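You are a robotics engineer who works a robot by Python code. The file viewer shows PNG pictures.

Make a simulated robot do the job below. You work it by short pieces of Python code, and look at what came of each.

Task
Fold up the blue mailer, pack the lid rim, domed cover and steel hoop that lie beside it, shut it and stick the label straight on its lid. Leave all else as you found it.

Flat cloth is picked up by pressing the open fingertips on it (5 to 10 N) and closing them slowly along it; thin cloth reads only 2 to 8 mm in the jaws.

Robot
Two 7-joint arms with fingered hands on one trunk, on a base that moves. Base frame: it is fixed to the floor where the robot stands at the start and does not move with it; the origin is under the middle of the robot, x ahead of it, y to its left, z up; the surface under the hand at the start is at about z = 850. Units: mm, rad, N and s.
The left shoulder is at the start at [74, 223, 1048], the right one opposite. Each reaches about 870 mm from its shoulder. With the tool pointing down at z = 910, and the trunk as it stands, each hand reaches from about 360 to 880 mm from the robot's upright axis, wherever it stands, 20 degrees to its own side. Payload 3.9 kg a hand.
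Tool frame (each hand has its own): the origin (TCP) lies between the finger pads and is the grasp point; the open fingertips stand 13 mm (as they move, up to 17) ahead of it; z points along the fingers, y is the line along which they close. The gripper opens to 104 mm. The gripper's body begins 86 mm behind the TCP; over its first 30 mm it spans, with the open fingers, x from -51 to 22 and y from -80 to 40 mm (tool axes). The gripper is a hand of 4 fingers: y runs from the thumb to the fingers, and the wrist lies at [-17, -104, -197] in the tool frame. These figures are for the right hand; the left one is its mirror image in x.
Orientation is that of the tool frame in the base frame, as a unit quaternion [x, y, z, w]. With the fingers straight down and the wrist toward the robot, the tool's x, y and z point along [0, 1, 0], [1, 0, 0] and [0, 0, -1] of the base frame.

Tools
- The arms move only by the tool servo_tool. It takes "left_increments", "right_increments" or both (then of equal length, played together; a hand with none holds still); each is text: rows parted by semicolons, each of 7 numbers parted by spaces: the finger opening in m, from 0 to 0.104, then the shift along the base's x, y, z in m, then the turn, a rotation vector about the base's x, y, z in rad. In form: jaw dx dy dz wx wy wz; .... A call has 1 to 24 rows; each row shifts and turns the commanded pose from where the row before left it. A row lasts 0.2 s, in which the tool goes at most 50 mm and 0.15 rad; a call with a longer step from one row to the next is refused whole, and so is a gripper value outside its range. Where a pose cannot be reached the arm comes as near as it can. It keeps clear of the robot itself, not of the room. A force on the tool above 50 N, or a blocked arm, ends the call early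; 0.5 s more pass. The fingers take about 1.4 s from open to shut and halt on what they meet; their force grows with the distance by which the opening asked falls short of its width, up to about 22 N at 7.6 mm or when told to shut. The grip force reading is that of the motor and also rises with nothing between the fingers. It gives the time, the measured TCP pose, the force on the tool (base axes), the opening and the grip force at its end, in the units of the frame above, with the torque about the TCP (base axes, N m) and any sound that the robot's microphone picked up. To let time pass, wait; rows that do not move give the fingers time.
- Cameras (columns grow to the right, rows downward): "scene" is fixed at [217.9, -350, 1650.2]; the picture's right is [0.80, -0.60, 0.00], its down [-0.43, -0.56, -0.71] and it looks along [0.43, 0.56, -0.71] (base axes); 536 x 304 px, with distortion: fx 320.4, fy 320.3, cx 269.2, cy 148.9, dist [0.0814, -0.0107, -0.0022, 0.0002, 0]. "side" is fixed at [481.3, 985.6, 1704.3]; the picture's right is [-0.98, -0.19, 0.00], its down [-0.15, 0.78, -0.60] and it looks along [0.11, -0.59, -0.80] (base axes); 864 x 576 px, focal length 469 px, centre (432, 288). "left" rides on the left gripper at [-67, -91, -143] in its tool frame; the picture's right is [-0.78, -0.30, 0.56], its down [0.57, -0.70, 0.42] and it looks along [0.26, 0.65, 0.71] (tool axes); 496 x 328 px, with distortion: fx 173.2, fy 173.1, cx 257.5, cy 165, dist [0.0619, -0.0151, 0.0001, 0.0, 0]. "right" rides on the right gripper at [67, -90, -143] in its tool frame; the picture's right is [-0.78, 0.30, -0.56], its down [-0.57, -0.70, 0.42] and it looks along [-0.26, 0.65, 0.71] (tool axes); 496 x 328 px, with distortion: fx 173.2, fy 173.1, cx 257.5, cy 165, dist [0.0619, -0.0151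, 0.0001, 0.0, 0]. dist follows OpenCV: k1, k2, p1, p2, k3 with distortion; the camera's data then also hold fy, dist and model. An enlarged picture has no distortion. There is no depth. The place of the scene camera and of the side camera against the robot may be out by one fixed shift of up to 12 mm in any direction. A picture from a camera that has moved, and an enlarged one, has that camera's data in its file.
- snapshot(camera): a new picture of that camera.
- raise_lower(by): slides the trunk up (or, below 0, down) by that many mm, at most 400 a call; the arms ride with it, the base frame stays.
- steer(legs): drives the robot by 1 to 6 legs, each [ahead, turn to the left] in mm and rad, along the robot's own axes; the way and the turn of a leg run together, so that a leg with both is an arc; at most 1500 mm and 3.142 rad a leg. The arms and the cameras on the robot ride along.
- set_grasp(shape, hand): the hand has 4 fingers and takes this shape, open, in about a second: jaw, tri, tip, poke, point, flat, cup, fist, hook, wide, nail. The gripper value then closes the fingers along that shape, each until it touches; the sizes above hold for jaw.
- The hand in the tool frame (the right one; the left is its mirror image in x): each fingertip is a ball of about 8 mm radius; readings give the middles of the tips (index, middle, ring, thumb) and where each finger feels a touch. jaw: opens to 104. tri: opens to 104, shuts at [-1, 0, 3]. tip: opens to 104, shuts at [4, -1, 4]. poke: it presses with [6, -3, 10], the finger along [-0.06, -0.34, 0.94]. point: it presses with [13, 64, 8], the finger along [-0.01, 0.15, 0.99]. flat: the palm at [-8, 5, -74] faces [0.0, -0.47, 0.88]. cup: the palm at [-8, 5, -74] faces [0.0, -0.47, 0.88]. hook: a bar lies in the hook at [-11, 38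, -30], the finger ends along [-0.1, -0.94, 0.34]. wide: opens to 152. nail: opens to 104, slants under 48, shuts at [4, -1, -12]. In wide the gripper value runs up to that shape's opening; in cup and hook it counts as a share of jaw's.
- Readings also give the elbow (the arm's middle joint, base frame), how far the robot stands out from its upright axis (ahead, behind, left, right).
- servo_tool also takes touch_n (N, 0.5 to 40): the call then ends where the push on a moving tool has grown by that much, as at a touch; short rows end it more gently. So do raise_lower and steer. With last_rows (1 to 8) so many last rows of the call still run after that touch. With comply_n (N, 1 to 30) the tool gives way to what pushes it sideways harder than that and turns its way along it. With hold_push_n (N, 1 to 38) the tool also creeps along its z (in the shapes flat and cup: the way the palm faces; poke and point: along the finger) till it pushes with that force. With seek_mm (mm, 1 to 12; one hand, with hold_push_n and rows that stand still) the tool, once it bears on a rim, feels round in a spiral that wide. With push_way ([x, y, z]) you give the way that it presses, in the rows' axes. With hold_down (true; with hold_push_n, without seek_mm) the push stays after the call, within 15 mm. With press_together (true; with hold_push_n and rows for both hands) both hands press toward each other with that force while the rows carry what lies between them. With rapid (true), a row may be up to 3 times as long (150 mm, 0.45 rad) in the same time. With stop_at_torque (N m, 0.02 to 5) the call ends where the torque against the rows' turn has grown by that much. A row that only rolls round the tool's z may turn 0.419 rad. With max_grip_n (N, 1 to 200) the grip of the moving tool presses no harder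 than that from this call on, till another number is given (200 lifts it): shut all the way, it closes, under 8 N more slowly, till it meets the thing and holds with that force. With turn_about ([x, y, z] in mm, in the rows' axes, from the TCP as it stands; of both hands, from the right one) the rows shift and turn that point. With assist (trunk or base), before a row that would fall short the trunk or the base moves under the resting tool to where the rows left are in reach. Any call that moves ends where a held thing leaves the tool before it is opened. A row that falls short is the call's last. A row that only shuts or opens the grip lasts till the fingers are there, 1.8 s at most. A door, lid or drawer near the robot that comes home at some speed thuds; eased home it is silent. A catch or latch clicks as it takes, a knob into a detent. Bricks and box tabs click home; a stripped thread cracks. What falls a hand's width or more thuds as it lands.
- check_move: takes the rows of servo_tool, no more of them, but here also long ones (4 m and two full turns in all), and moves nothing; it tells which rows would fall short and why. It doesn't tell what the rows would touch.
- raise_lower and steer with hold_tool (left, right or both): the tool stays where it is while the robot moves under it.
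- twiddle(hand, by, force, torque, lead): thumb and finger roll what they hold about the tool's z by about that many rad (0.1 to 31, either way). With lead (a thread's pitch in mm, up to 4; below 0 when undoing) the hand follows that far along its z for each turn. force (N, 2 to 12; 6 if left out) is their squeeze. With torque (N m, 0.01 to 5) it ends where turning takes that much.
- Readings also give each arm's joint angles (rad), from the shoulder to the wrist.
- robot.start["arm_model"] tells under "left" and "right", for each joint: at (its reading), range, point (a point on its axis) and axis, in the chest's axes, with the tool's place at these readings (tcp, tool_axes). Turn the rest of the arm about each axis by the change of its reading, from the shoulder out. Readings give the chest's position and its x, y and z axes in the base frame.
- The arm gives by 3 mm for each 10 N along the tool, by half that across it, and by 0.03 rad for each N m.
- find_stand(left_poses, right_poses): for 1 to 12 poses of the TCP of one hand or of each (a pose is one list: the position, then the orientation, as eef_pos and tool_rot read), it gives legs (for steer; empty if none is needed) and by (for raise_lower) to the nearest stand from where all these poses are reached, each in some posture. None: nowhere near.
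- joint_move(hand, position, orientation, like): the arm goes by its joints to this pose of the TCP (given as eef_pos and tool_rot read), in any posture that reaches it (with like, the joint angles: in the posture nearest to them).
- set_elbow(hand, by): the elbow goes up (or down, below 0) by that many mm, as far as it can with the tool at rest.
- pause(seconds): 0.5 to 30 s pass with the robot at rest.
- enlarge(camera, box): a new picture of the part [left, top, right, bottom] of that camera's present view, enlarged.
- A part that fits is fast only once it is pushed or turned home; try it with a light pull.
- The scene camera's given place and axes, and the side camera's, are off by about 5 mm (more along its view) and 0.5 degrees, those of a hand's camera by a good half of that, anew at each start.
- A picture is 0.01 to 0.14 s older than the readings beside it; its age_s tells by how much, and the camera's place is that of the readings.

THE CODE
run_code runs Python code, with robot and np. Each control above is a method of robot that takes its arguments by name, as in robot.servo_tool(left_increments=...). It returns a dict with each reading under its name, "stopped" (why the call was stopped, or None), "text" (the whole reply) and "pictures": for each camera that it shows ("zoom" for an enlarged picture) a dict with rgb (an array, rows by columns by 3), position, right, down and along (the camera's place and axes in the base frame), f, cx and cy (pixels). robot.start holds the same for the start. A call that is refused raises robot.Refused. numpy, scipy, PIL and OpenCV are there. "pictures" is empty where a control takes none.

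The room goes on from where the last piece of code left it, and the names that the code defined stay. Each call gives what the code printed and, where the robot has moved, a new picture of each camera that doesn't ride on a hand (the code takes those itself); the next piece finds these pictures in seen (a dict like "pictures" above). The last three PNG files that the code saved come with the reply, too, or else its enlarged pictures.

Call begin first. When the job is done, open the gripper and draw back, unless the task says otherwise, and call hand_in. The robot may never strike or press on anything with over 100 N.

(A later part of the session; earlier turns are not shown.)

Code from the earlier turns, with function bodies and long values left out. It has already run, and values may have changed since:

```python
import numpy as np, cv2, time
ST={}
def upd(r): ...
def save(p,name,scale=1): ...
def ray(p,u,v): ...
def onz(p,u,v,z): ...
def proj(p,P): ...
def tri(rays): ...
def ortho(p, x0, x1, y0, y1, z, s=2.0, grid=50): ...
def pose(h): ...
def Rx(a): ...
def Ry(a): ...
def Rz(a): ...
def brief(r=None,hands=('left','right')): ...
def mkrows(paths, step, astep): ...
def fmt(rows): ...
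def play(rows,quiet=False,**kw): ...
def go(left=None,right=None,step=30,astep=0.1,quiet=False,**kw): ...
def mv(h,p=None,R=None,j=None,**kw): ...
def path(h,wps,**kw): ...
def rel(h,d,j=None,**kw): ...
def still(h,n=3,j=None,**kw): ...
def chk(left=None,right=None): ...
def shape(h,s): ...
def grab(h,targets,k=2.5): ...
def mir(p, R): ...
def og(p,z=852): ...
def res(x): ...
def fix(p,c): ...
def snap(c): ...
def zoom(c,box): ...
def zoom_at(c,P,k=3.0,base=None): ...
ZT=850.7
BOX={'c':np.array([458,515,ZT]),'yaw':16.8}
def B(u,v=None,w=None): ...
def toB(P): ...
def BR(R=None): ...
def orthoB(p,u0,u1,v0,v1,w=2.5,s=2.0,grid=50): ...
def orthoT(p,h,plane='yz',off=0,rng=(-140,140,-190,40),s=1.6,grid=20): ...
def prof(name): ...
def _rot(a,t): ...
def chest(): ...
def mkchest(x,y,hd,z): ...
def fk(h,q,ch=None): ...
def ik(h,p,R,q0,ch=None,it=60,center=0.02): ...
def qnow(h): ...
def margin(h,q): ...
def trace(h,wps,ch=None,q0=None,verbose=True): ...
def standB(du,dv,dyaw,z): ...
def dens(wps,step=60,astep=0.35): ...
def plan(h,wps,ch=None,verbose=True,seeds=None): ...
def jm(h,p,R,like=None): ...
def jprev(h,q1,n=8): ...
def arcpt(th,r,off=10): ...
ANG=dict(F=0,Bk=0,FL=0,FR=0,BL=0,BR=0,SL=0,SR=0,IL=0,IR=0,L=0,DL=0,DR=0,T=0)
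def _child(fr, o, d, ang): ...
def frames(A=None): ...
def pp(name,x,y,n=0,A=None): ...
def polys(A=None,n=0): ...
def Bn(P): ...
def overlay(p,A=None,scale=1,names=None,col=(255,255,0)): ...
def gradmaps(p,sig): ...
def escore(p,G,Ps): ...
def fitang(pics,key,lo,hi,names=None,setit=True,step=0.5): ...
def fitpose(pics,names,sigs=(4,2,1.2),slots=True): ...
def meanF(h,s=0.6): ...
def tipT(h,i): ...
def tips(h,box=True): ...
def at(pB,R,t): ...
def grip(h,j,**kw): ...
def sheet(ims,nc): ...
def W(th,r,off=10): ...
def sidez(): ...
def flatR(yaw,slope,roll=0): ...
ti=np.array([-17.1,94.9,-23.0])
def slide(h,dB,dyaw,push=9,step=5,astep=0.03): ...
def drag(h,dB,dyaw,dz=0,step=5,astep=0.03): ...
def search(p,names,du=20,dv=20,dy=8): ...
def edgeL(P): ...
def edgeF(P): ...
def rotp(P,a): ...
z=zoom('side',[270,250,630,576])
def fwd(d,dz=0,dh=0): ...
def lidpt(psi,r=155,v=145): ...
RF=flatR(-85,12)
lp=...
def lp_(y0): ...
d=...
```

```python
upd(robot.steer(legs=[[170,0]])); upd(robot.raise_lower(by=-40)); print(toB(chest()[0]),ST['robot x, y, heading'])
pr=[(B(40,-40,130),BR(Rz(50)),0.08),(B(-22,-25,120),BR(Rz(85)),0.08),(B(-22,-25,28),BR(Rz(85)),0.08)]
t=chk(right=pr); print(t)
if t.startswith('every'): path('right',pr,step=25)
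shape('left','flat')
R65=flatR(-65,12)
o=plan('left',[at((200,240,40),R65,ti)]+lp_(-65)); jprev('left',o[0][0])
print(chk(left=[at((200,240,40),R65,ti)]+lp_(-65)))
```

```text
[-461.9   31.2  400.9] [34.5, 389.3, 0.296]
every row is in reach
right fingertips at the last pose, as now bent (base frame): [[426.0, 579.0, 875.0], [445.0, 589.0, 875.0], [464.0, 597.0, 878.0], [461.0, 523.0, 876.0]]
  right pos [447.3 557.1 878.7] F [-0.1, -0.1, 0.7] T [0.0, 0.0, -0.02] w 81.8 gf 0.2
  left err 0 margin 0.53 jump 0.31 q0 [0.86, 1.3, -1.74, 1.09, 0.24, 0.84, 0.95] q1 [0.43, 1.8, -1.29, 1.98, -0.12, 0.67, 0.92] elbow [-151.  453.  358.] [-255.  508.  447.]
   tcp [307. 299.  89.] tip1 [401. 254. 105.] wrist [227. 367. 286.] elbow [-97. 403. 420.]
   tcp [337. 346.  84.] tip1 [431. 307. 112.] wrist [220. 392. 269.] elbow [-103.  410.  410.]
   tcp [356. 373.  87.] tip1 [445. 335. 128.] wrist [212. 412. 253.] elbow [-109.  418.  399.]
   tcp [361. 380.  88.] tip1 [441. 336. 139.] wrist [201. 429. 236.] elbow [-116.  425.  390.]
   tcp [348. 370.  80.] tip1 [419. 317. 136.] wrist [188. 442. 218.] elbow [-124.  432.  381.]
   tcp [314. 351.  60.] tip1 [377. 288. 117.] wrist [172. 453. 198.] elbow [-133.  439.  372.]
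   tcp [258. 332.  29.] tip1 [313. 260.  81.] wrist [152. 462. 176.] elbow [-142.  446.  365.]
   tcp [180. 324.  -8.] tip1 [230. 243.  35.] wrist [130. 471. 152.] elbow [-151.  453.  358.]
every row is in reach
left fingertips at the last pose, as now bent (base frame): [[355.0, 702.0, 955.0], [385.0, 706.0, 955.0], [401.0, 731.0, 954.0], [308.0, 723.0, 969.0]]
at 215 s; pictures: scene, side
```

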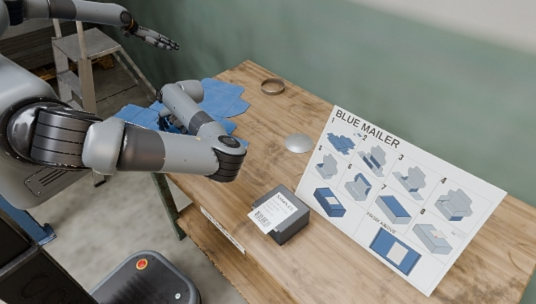

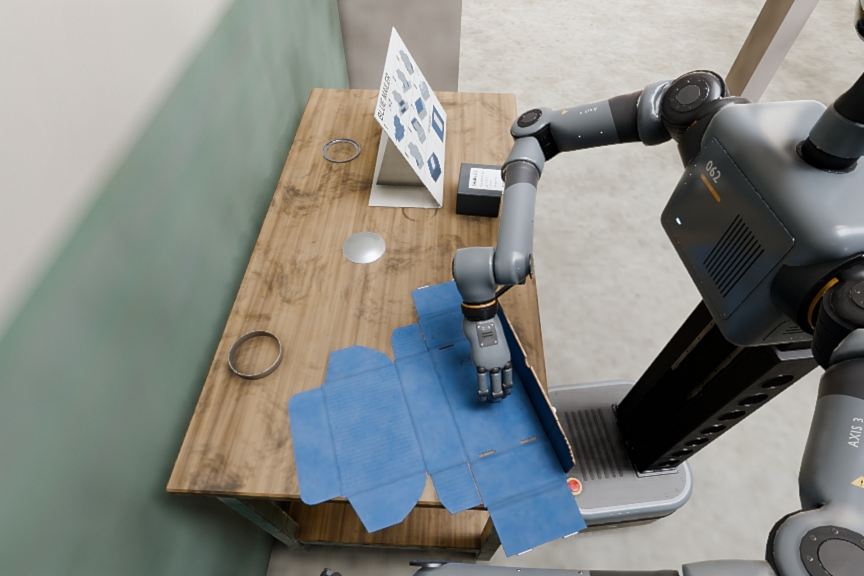

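```python
def press(h,n=20,d=24):
    r=rel(h,[0,0,-d],step=4,touch_n=3,quiet=True)
    if not r.get('stopped'): print('no touch!')
    r=still(h,5,hold_push_n=n,hold_down=True); print(tips(h).round(0).tolist()); return r
press('right',20)
path('left',[at((200,240,40),R65,ti),at((215,205,-25),R65,ti)],step=20)
mv('left',*at((235,158,-25),R65,ti),step=8); print(tips('left'),ST.get('left_touch'))
def marks(im,p,scale=1):
    for h in('left','right'):
        for t in tips(h,False):
            if (t-p['position'])@p['along']>30:
                u,v=(proj(p,t)[0]+.5)*scale-.5
                if abs(u)<5000 and abs(v)<5000: cv2.circle(im,(int(u),int(v)),3,(0,255,0),-1)
    return im
z=zoom('side',[270,250,630,576]); save(marks(overlay(z,scale=1.5),z,1.5),'a.png'); l=snap('left'); save(marks(overlay(l,scale=2),l,2),'b.png')
```

```text
right pos [445.8 555.6 864.5] F [-0.8, -2.1, 20.6] T [0.42, 0.07, 0.12] w 78.2 gf 0.1
[[-29.0, 25.0, 10.0], [-8.0, 23.0, 11.0], [16.0, 22.0, 14.0], [-28.0, -73.0, 12.0]]
  left pos [490.7 933.1 777.8] F [-0.1, -0.9, -0.4] T [-0.01, -0.03, -0.02] w 0.3 gf 0.0
  left pos [527.4 902.8 776.8] F [-0.2, 0.2, -0.4] T [0.0, 0.0, 0.01] w 0.3 gf 0.2
[[235.3 161.2 -28.8]
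 [264.7 162.  -26.3]
 [287.  181.6 -24.8]
 [194.7 189.1 -13.7]] [[-10.0, -10.4, -3.4], None, None, None]
at 224 s; pictures: scene, side, a.png, b.png
```

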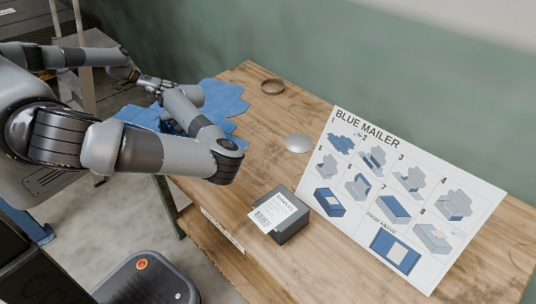

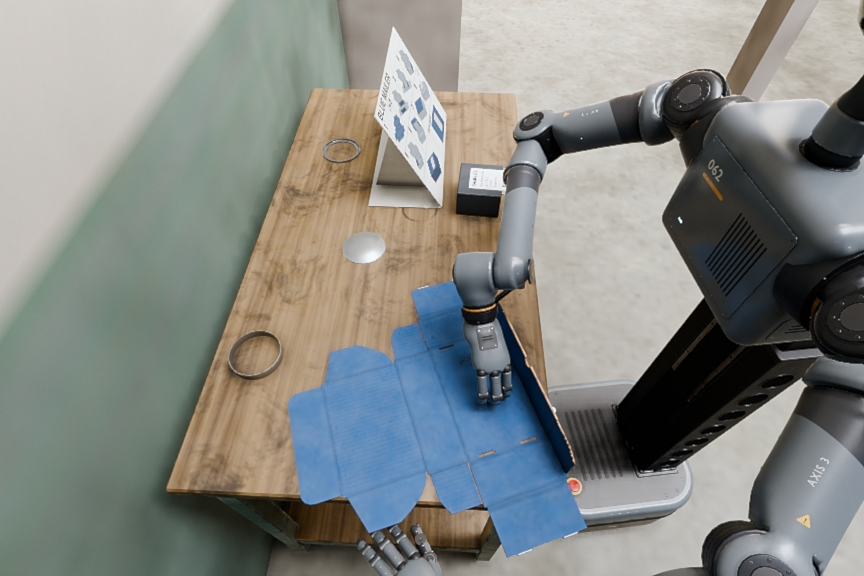

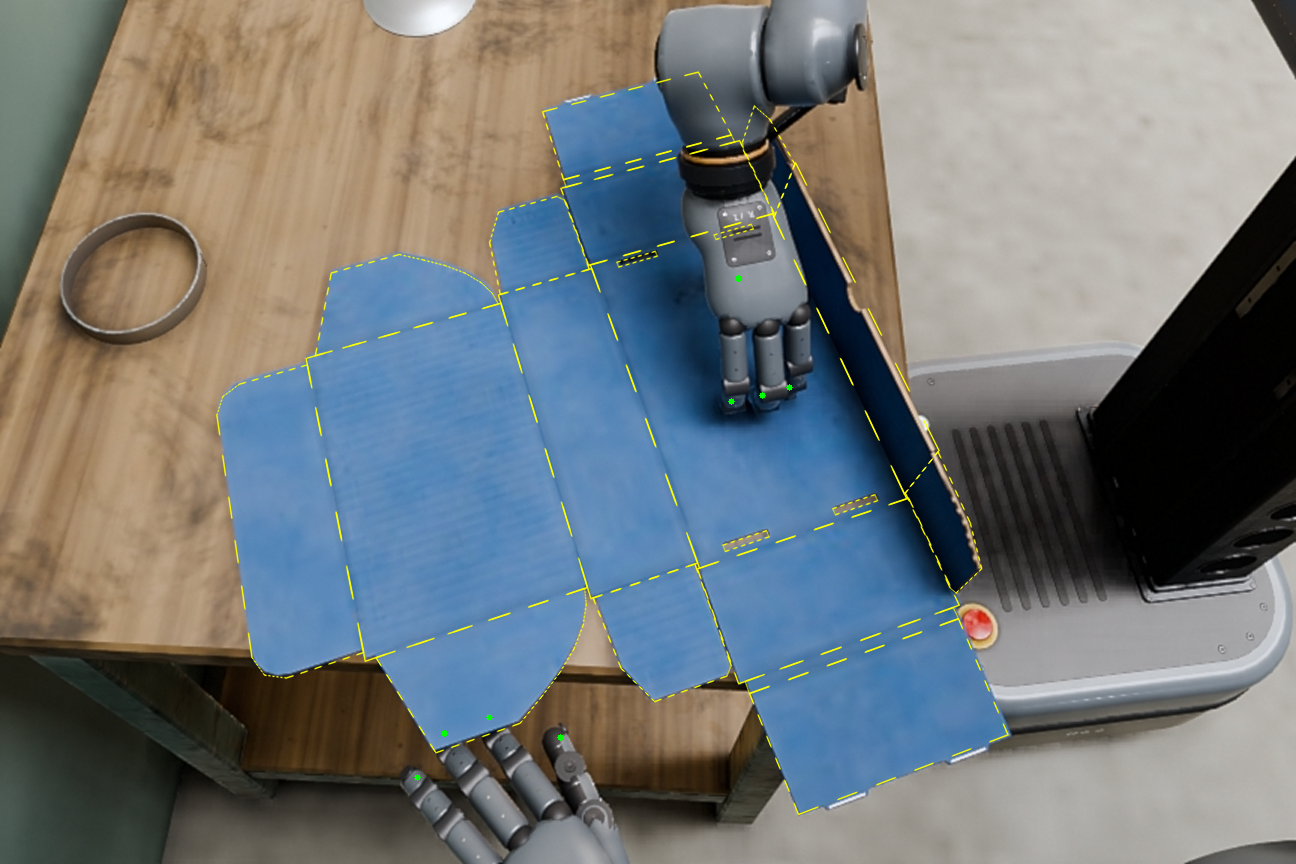

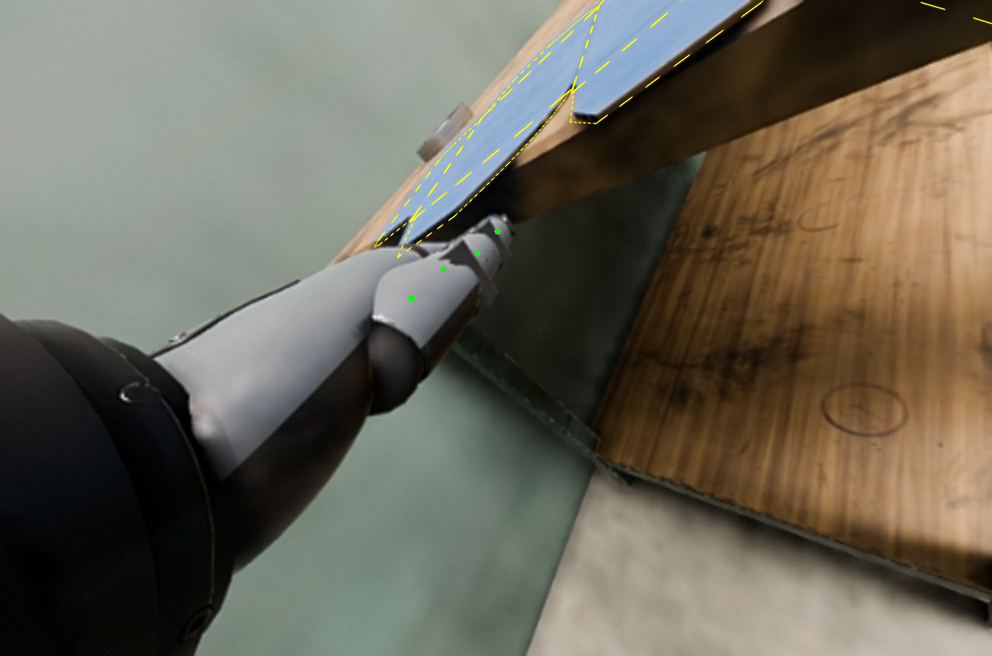

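```python
def upd(r):
    for k in [k for k in ST if k.endswith('_touch') or 'still pressing' in k]: del ST[k]
    for k,v in r.items():
        if k not in('pictures','text'): ST[k]=v
    return r
for w in [at((235,155,0),R65,ti),at((234,150,20),R65,ti),at(lidpt(16,v=140),flatR(-70,12),ti),at(lidpt(32,v=138),flatR(-80,12),ti),at(lidpt(50,v=138),RF,ti)]:
    mv('left',*w,step=8,astep=0.05,quiet=True); print(meanF('left'),tips('left')[0])
z=zoom('side',[270,250,630,576]); print(fitang(z,'Bk',10,70,['Bk','BL','BR']),fitang(z,'L',-10,40,['L','DR','T']),fitang(z,'DL',-10,40))
save(marks(overlay(z,scale=1.5),z,1.5),'a.png'); l=snap('right'); save(marks(overlay(l,scale=2),l,2),'b.png')
```

```text
(array([ 0. ,  0.3, -0.6]), [None, [8.8, 91.4, -42.6], None, None]) [237.6 156.7  -6.1]
(array([-0.1,  1.4, -1.5]), [[-19.0, 79.9, -56.8], None, None, None]) [233.2 149.9  25.1]
(array([ 0.2,  1.6, -1.4]), [[-17.6, 76.9, -49.8], None, None, None]) [226.  141.   41.4]
(array([ 0.5,  2. , -2.4]), [[-21.9, 99.6, -30.6], None, None, None]) [212.6 138.7  85. ]
(array([ 1.4,  0.5, -1.6]), [[-21.7, 99.2, -29.7], None, None, None]) [174.8 137.8 119.8]
41.0 13.0 25.0
at 234 s; pictures: scene, side, a.png, b.png
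```

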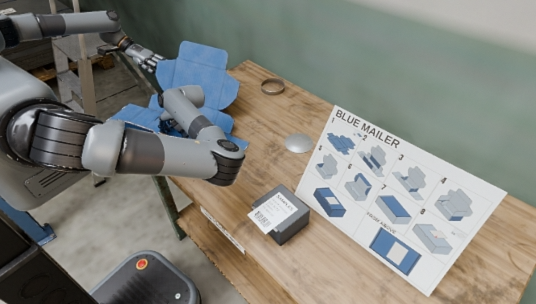

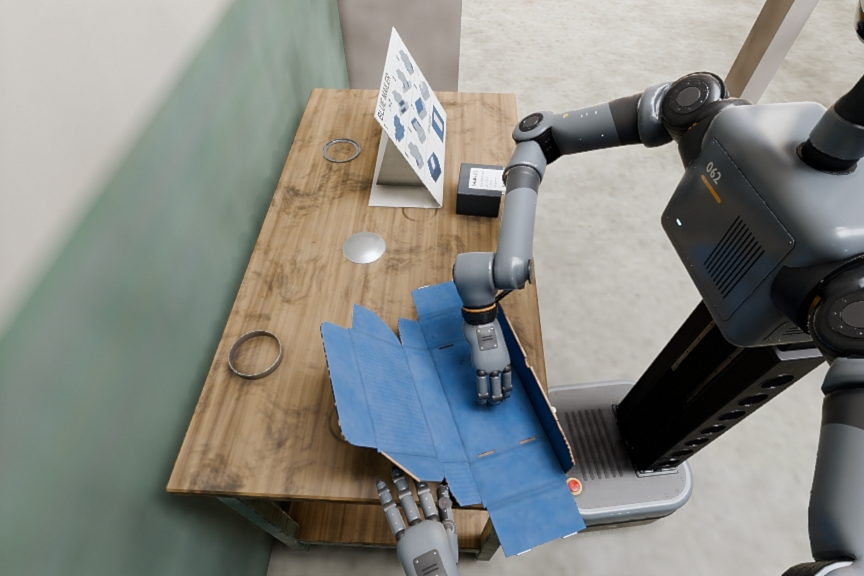

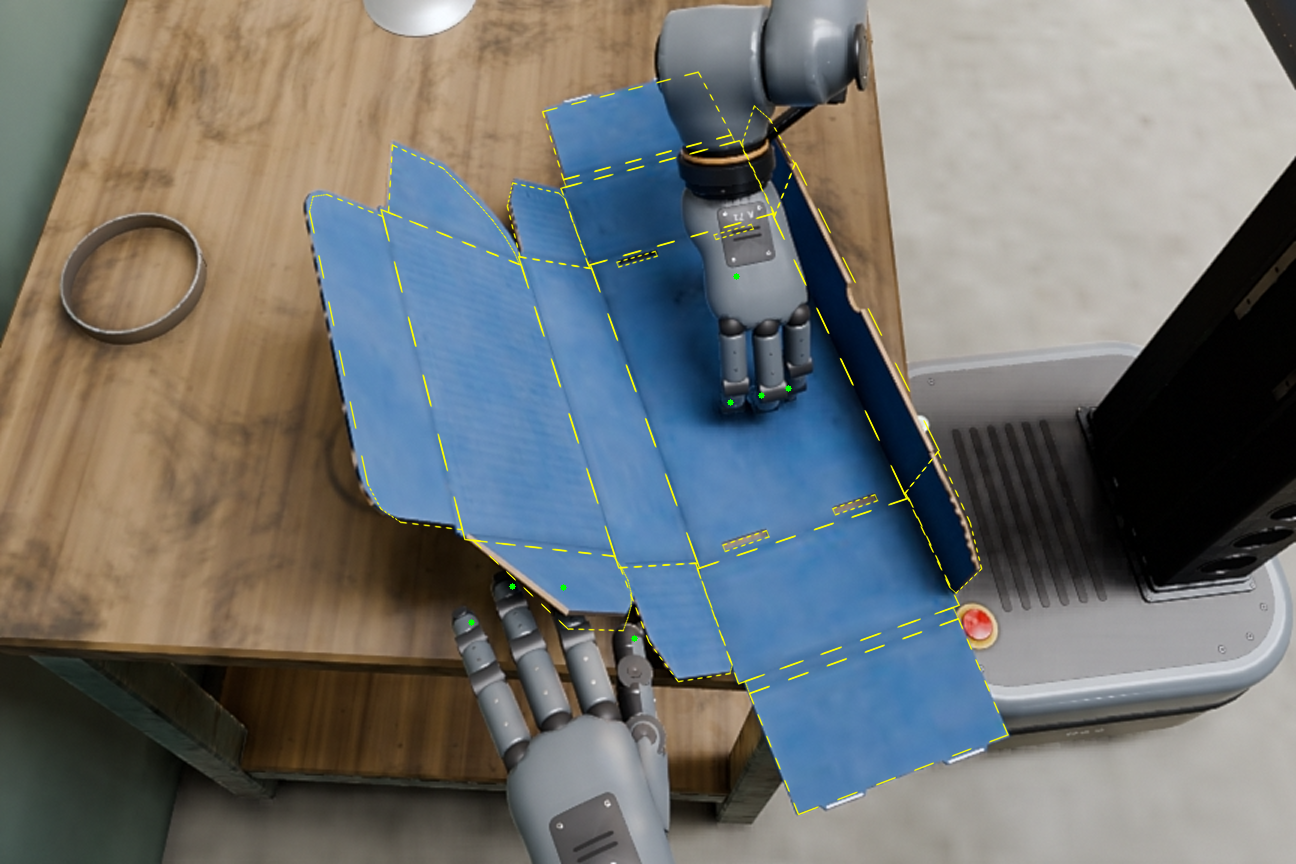

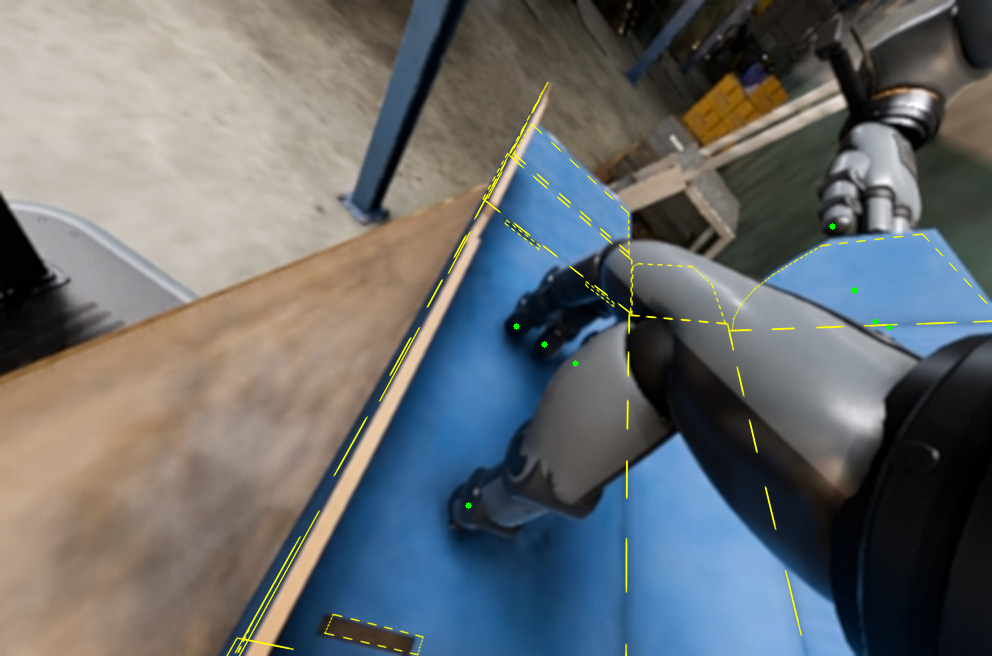

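```python
pth=[at(lidpt(52,v=120),flatR(-95,10),ti),at(lidpt(65,v=112),flatR(-102,10),ti),at(lidpt(78,v=110),flatR(-105,10),ti),at(lidpt(88,v=110),flatR(-105,10),ti)]
t=chk(left=pth); print(t)
if t.startswith('every'):
    for w in pth:
        mv('left',*w,step=8,astep=0.05,quiet=True); print(meanF('left'),tips('left')[0])
    z=zoom('side',[270,230,630,556]); print(fitang(z,'Bk',50,100,['Bk','BL','BR']),fitang(z,'L',-10,40,['L','DR','T']),fitang(z,'DL',-10,40))
    save(marks(overlay(z,scale=1.5),z,1.5),'a.png'); l=snap('left'); save(marks(overlay(l,scale=2),l,2),'b.png')
```

```text
every row is in reach
left fingertips at the last pose, as now bent (base frame): [[476.0, 724.0, 1009.0], [505.0, 718.0, 1008.0], [530.0, 734.0, 1010.0], [442.0, 761.0, 1019.0]]
(array([ 1.6,  4.1, -1.3]), [[-22.4, 102.6, -23.2], None, None, [-51.6, 61.3, -45.3]]) [175.9 122.  122.9]
(array([ 1.5,  0.7, -0. ]), [[-22.5, 106.3, -28.7], None, None, [-51.8, 61.6, -48.1]]) [142.2 108.4 150.8]
(array([ 1.4,  0.6, -0.6]), [[-22.2, 102.6, -24.3], None, None, [-52.1, 62.3, -48.0]]) [108.5 108.6 151.8]
(array([ 1.4,  0.4, -0.2]), [[-21.1, 106.1, -27.7], None, None, None]) [ 83.1 110.  164.8]
81.5 25.0 -9.0
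at 242 s; pictures: scene, side, a.png, b.png
```

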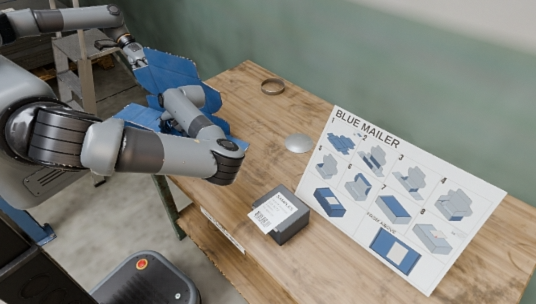

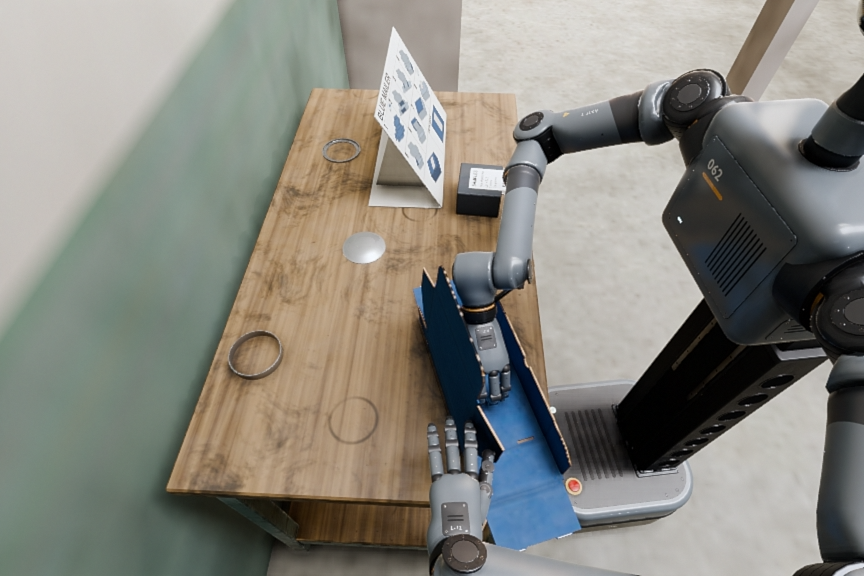

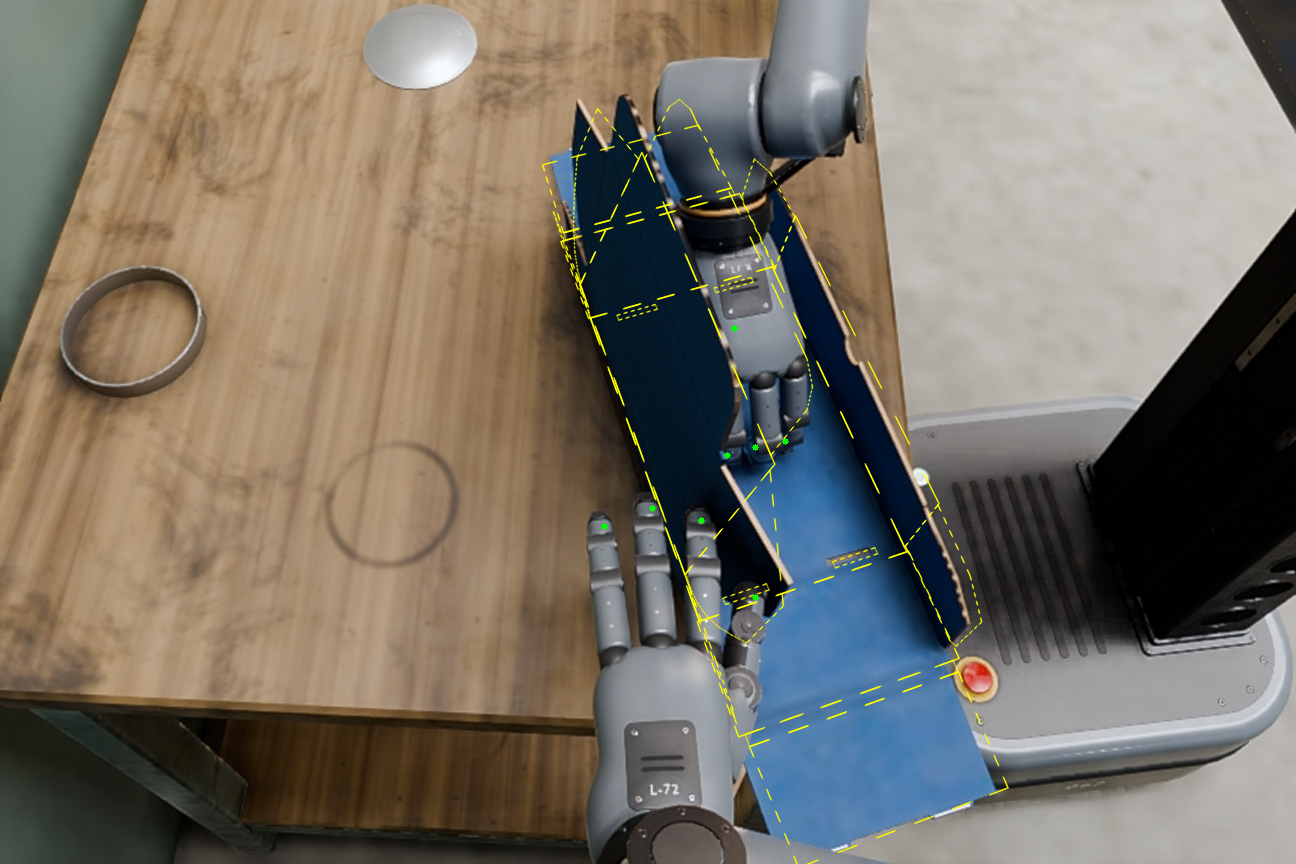

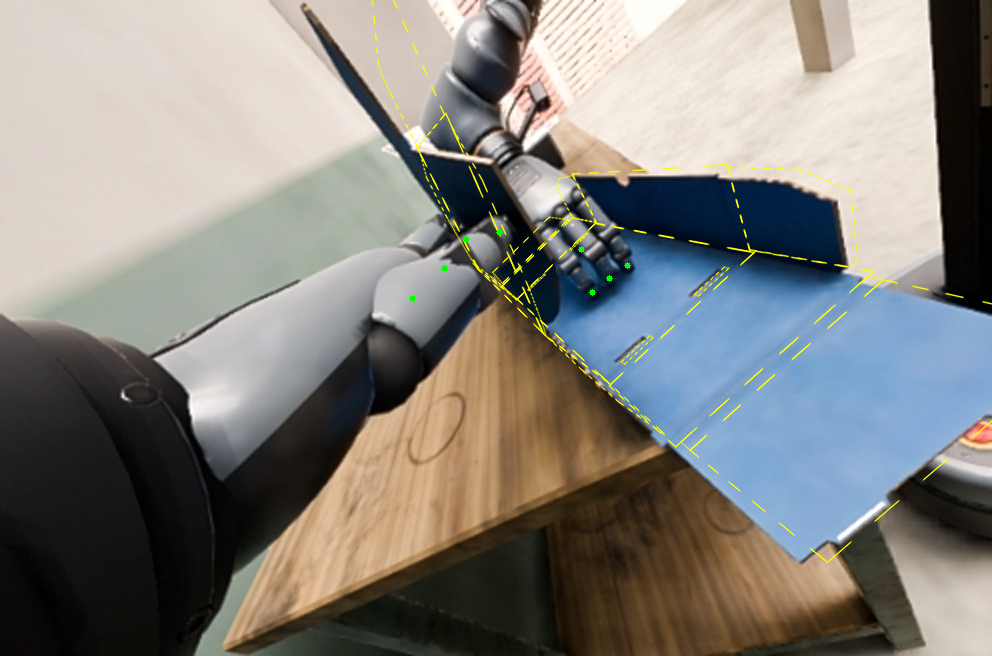

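```python
path('left',[at(lidpt(70,v=112),flatR(-102,10),ti),at(lidpt(50,v=120),flatR(-95,10),ti),at(lidpt(36,v=125),flatR(-90,10),ti)],step=12); print(meanF('left'))
rel('right',[0,0,25],step=10)
pr=[(B(-22,-25,40),BR(Rz(85)),0.05),(B(-15,-236,40),BR(Rz(88)),0.045),(B(-15,-236,28),BR(Rz(88)),0.045)]
t=chk(right=pr); print(t)
if t.startswith('every'): path('right',pr,step=25); press('right',18)
z=zoom('side',[270,230,630,556]); ANG.update(L=0,DL=5); fitpose(z,['SL','IL','base']); print(fitang(z,'Bk',20,80,['Bk','BL','BR']),fitang(z,'L',-10,20,['L','DR','T']),fitang(z,'DL',-10,40),fitang(z,'F',80,100,['F','FL','FR']))
save(marks(overlay(z,scale=1.5),z,1.5),'a.png'); l=snap('right'); save(marks(overlay(l,scale=2),l,2),'b.png')
```

```text
left pos [549.6 871.5 892.2] F [0.4, -0.1, 0.6] T [0.0, 0.0, 0.01] w 0.1 gf 0.0
(array([ 0. , -0.3,  0.1]), None)
STOPPED: stopped in row 3 (right hand): the held thing left the tool; the commanded pose is now the measured one
  * stopped in row 3 (right hand) : the held thing left the tool; the commanded pose is now the measured one
  right pos [448.4 553.5 866.9] F [0.3, 0.5, -1.0] T [0.04, -0.01, 0.01] w 80.6 gf 0.0
every row is in reach
right fingertips at the last pose, as now bent (base frame): [[524.0, 410.0, 874.0], [543.0, 421.0, 874.0], [564.0, 431.0, 877.0], [576.0, 330.0, 875.0]]
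  right pos [552.6 372.1 879.4] F [0.4, -0.1, 0.4] T [0.02, -0.01, -0.02] w 45.6 gf 0.0
  right pos [554.4 372.8 866. ] F [-1.0, -2.5, 19.6] T [-0.12, 0.18, -0.11] w 45.3 gf 0.1
[[-22.0, -204.0, 11.0], [-2.0, -206.0, 11.0], [19.0, -205.0, 15.0], [-16.0, -267.0, 12.0]]
box [456.8 585.7 850.7] yaw 26.59 shift [ 2.  -0.6] -1.83
53.0 -3.0 19.5 87.5
at 252 s; pictures: scene, side, a.png, b.png
```

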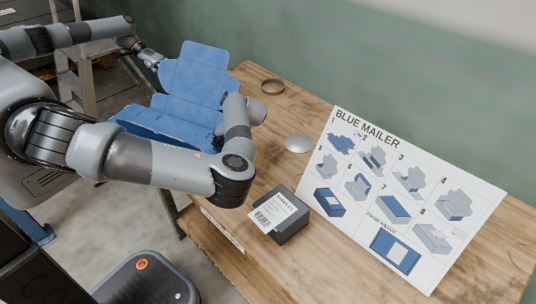

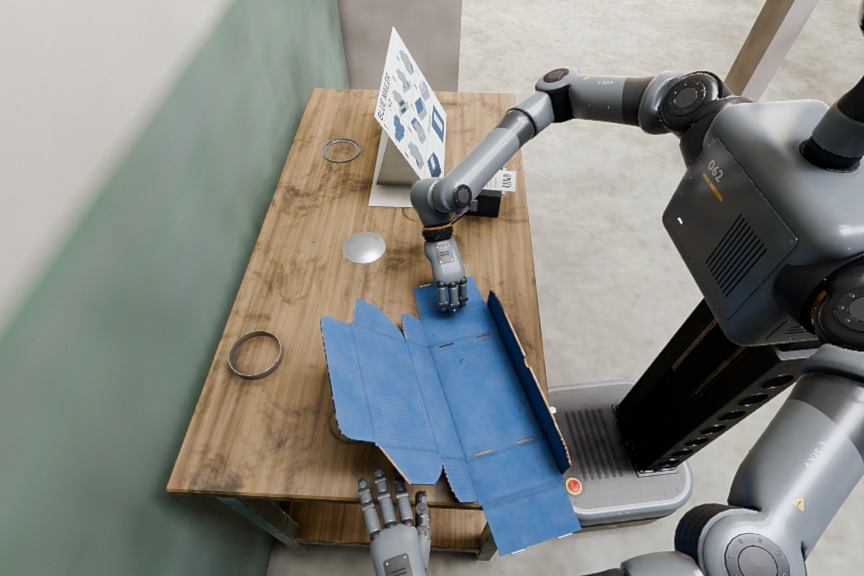

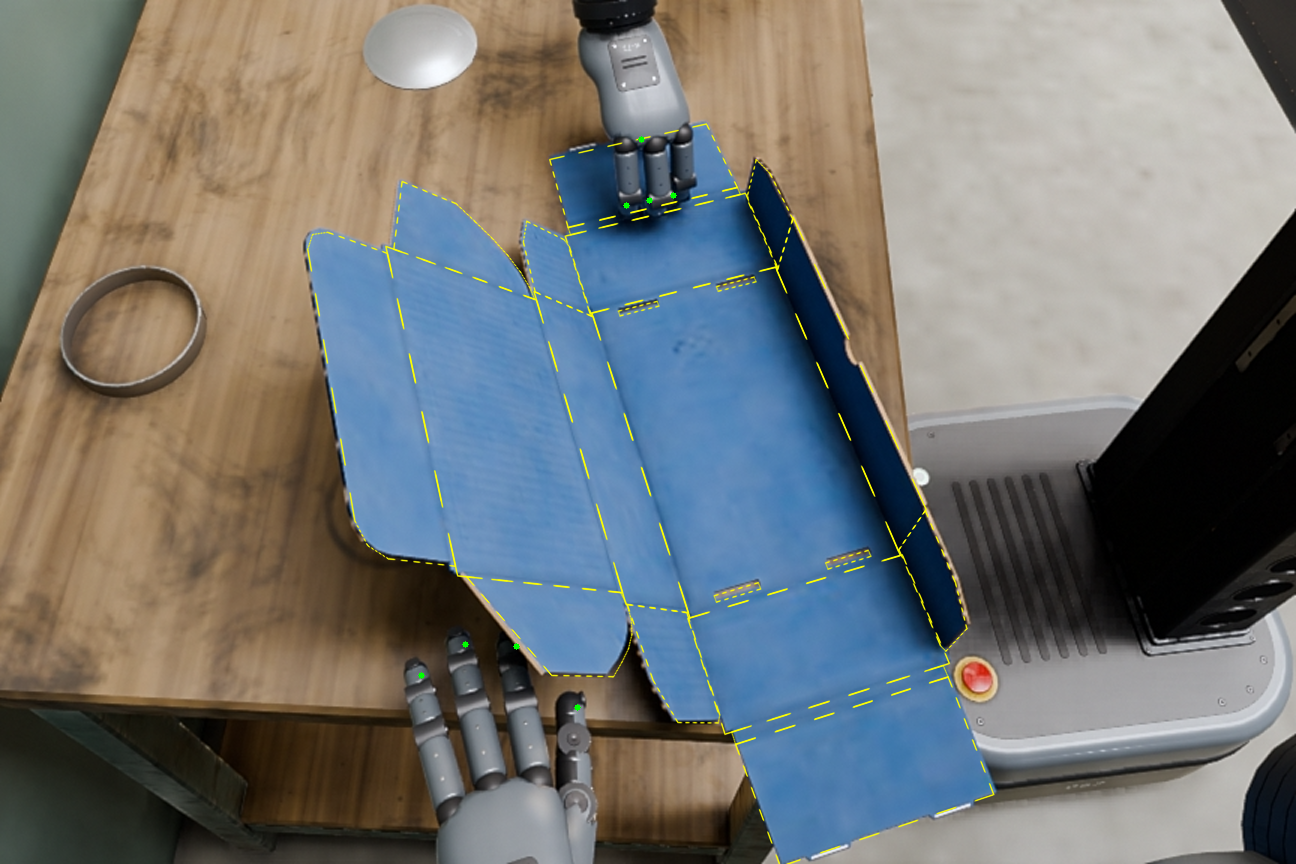

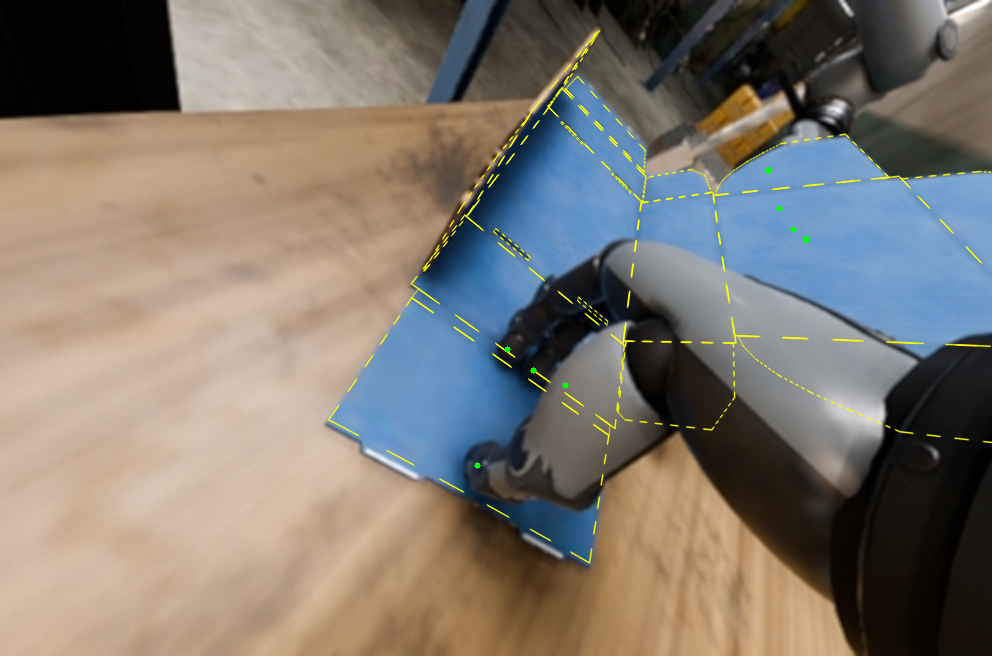

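```python
still('right',4,hold_push_n=33,hold_down=True)
RG=flatR(-103,10)
pth=[at(lidpt(42,160,100),flatR(-95,10),ti),at(lidpt(52,160,80),flatR(-98,10),ti),at(lidpt(70,160,75),RG,ti),at(lidpt(85,160,75),RG,ti),at(lidpt(100,160,75),RG,ti),at(lidpt(112,160,75),RG,ti)]
t=chk(left=pth+[at(lidpt(135,160,75),RG,ti)]); print(t)
if t.startswith('every'):
    for w in pth:
        mv('left',*w,step=10,astep=0.05,quiet=True); print(meanF('left'),tips('left')[0])
    z=zoom('side',[270,230,630,556]); l=snap('right'); fitpose(z,['SL','IL','F']); ANG.update(L=16); print(fitang([z,l],'Bk',90,120,['Bk','BL','BR','L','T']),fitang([z,l],'L',5,30,['L','DR','T']))
    save(marks(overlay(z,scale=1.5),z,1.5),'a.png');  save(marks(overlay(l,scale=2),l,2),'b.png')
```

```text
right pos [554.2 373.  865.9] F [-2.5, -5.3, 33.1] T [-0.07, 0.41, -0.18] w 45.5 gf 0.1
every row is in reach
left fingertips at the last pose, as now bent (base frame): [[393.0, 636.0, 966.0], [423.0, 632.0, 964.0], [448.0, 648.0, 966.0], [359.0, 674.0, 975.0]]
(array([ 0.2, -0.1,  0.2]), None) [195.1  99.3 111.9]
(array([ 0.5,  0.1, -0.7]), [None, None, None, [-53.3, 60.2, -48.6]]) [178.2  79.4 124.5]
(array([ 0.9,  0.8, -0. ]), [None, None, None, [-50.6, 63.2, -48.2]]) [129.2  72.2 154. ]
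(array([ 0.9,  0.5, -0.2]), [None, None, None, [-50.7, 63.1, -48.1]]) [ 92.5  76.3 161.9]
(array([1.1, 0.2, 0.3]), [None, None, None, [-48.1, 57.6, -38.0]]) [ 45.7  75.7 160. ]
(array([ 1.1, -0.4,  0.6]), [None, None, None, [-48.2, 58.4, -37.5]]) [ 18.3  73.4 150.5]
box [450.7 597.2 850.7] yaw 27.03 shift [-6.1 11.5] 0.44
106.5 15.5
at 266 s; pictures: scene, side, a.png, b.png
```

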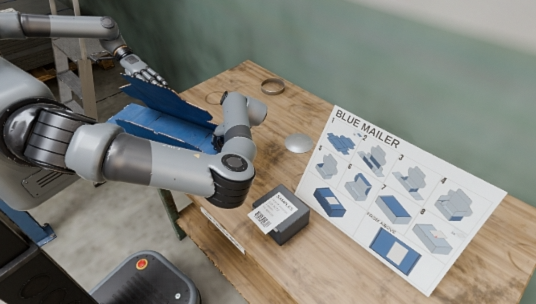

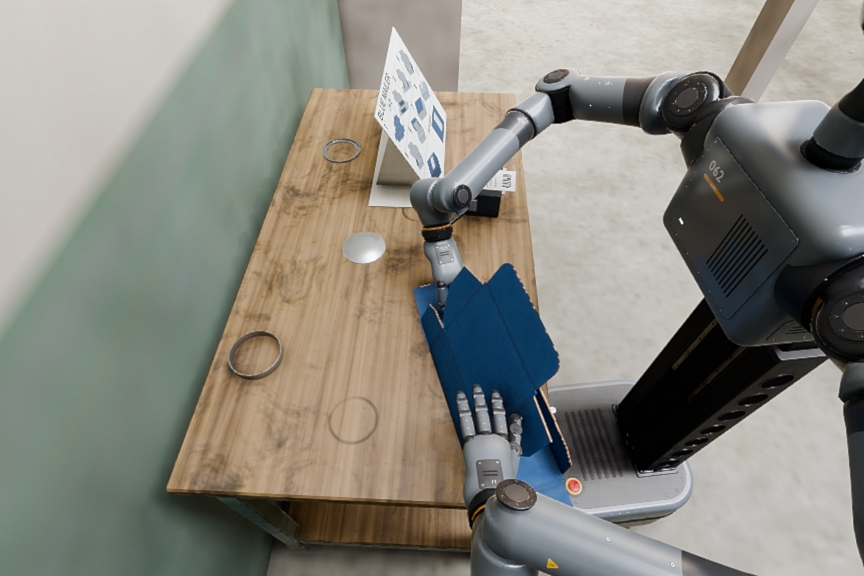

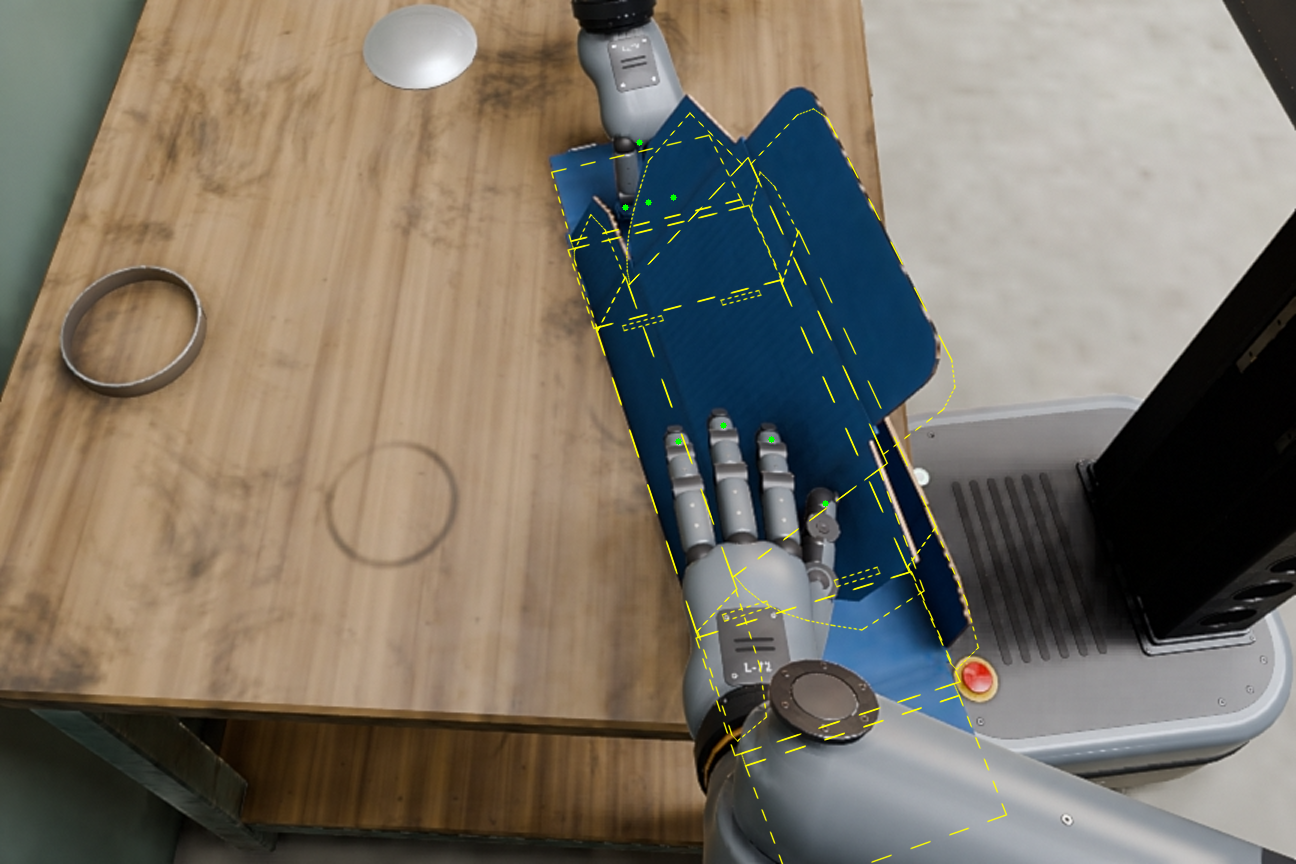

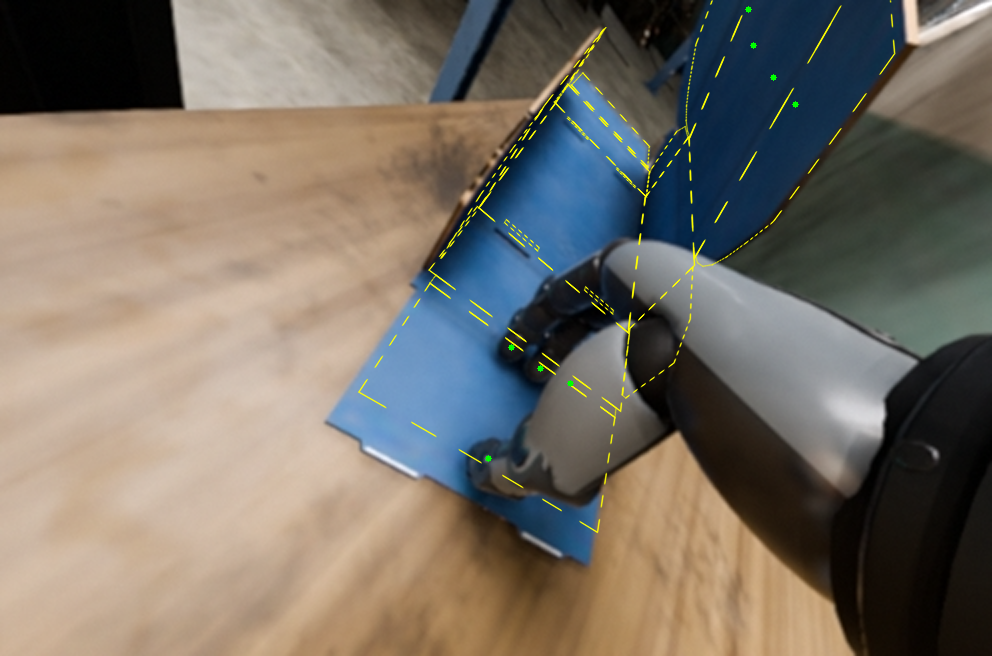

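```python
BOX['c']=np.array([456.8,585.7,ZT]); BOX['yaw']=26.59
path('left',[at(lidpt(a,160,75),RG,ti) for a in (120,129)],step=8); print(meanF('left'),tips('left')[0])
l=snap('right'); save(l,'c.png',2)
path('left',[at(lidpt(a,160,80),RG,ti) for a in (115,100,85,70,62)],step=14); upd(robot.pause(seconds=1))
z=zoom('side',[270,230,630,556]); l=snap('right'); ANG.update(L=0); print(fitang([z,l],'Bk',70,100,['Bk','BL','BR','L','T']),fitang([z,l],'L',-8,15,['L','DR','T']),fitang([z,l],'DL',0,50))
save(marks(overlay(z,scale=1.5),z,1.5),'a.png');  save(marks(overlay(l,scale=2),l,2),'b.png')
```

```text
left pos [398.9 726.5 925.8] F [0.5, 1.0, 0.4] T [-0.08, 0.07, -0.02] w 0.1 gf 0.1
(array([0.5, 0.4, 0.6]), [None, None, None, [-46.2, 59.2, -38.6]]) [-24.4  74.5 128.2]
  left pos [554.4 810.6 942.5] F [-0.6, 0.6, 0.0] T [0.03, -0.01, 0.0] w 0.1 gf 0.2
82.0 0.0 2.0
at 273 s; pictures: scene, side, c.png, a.png, b.png
```

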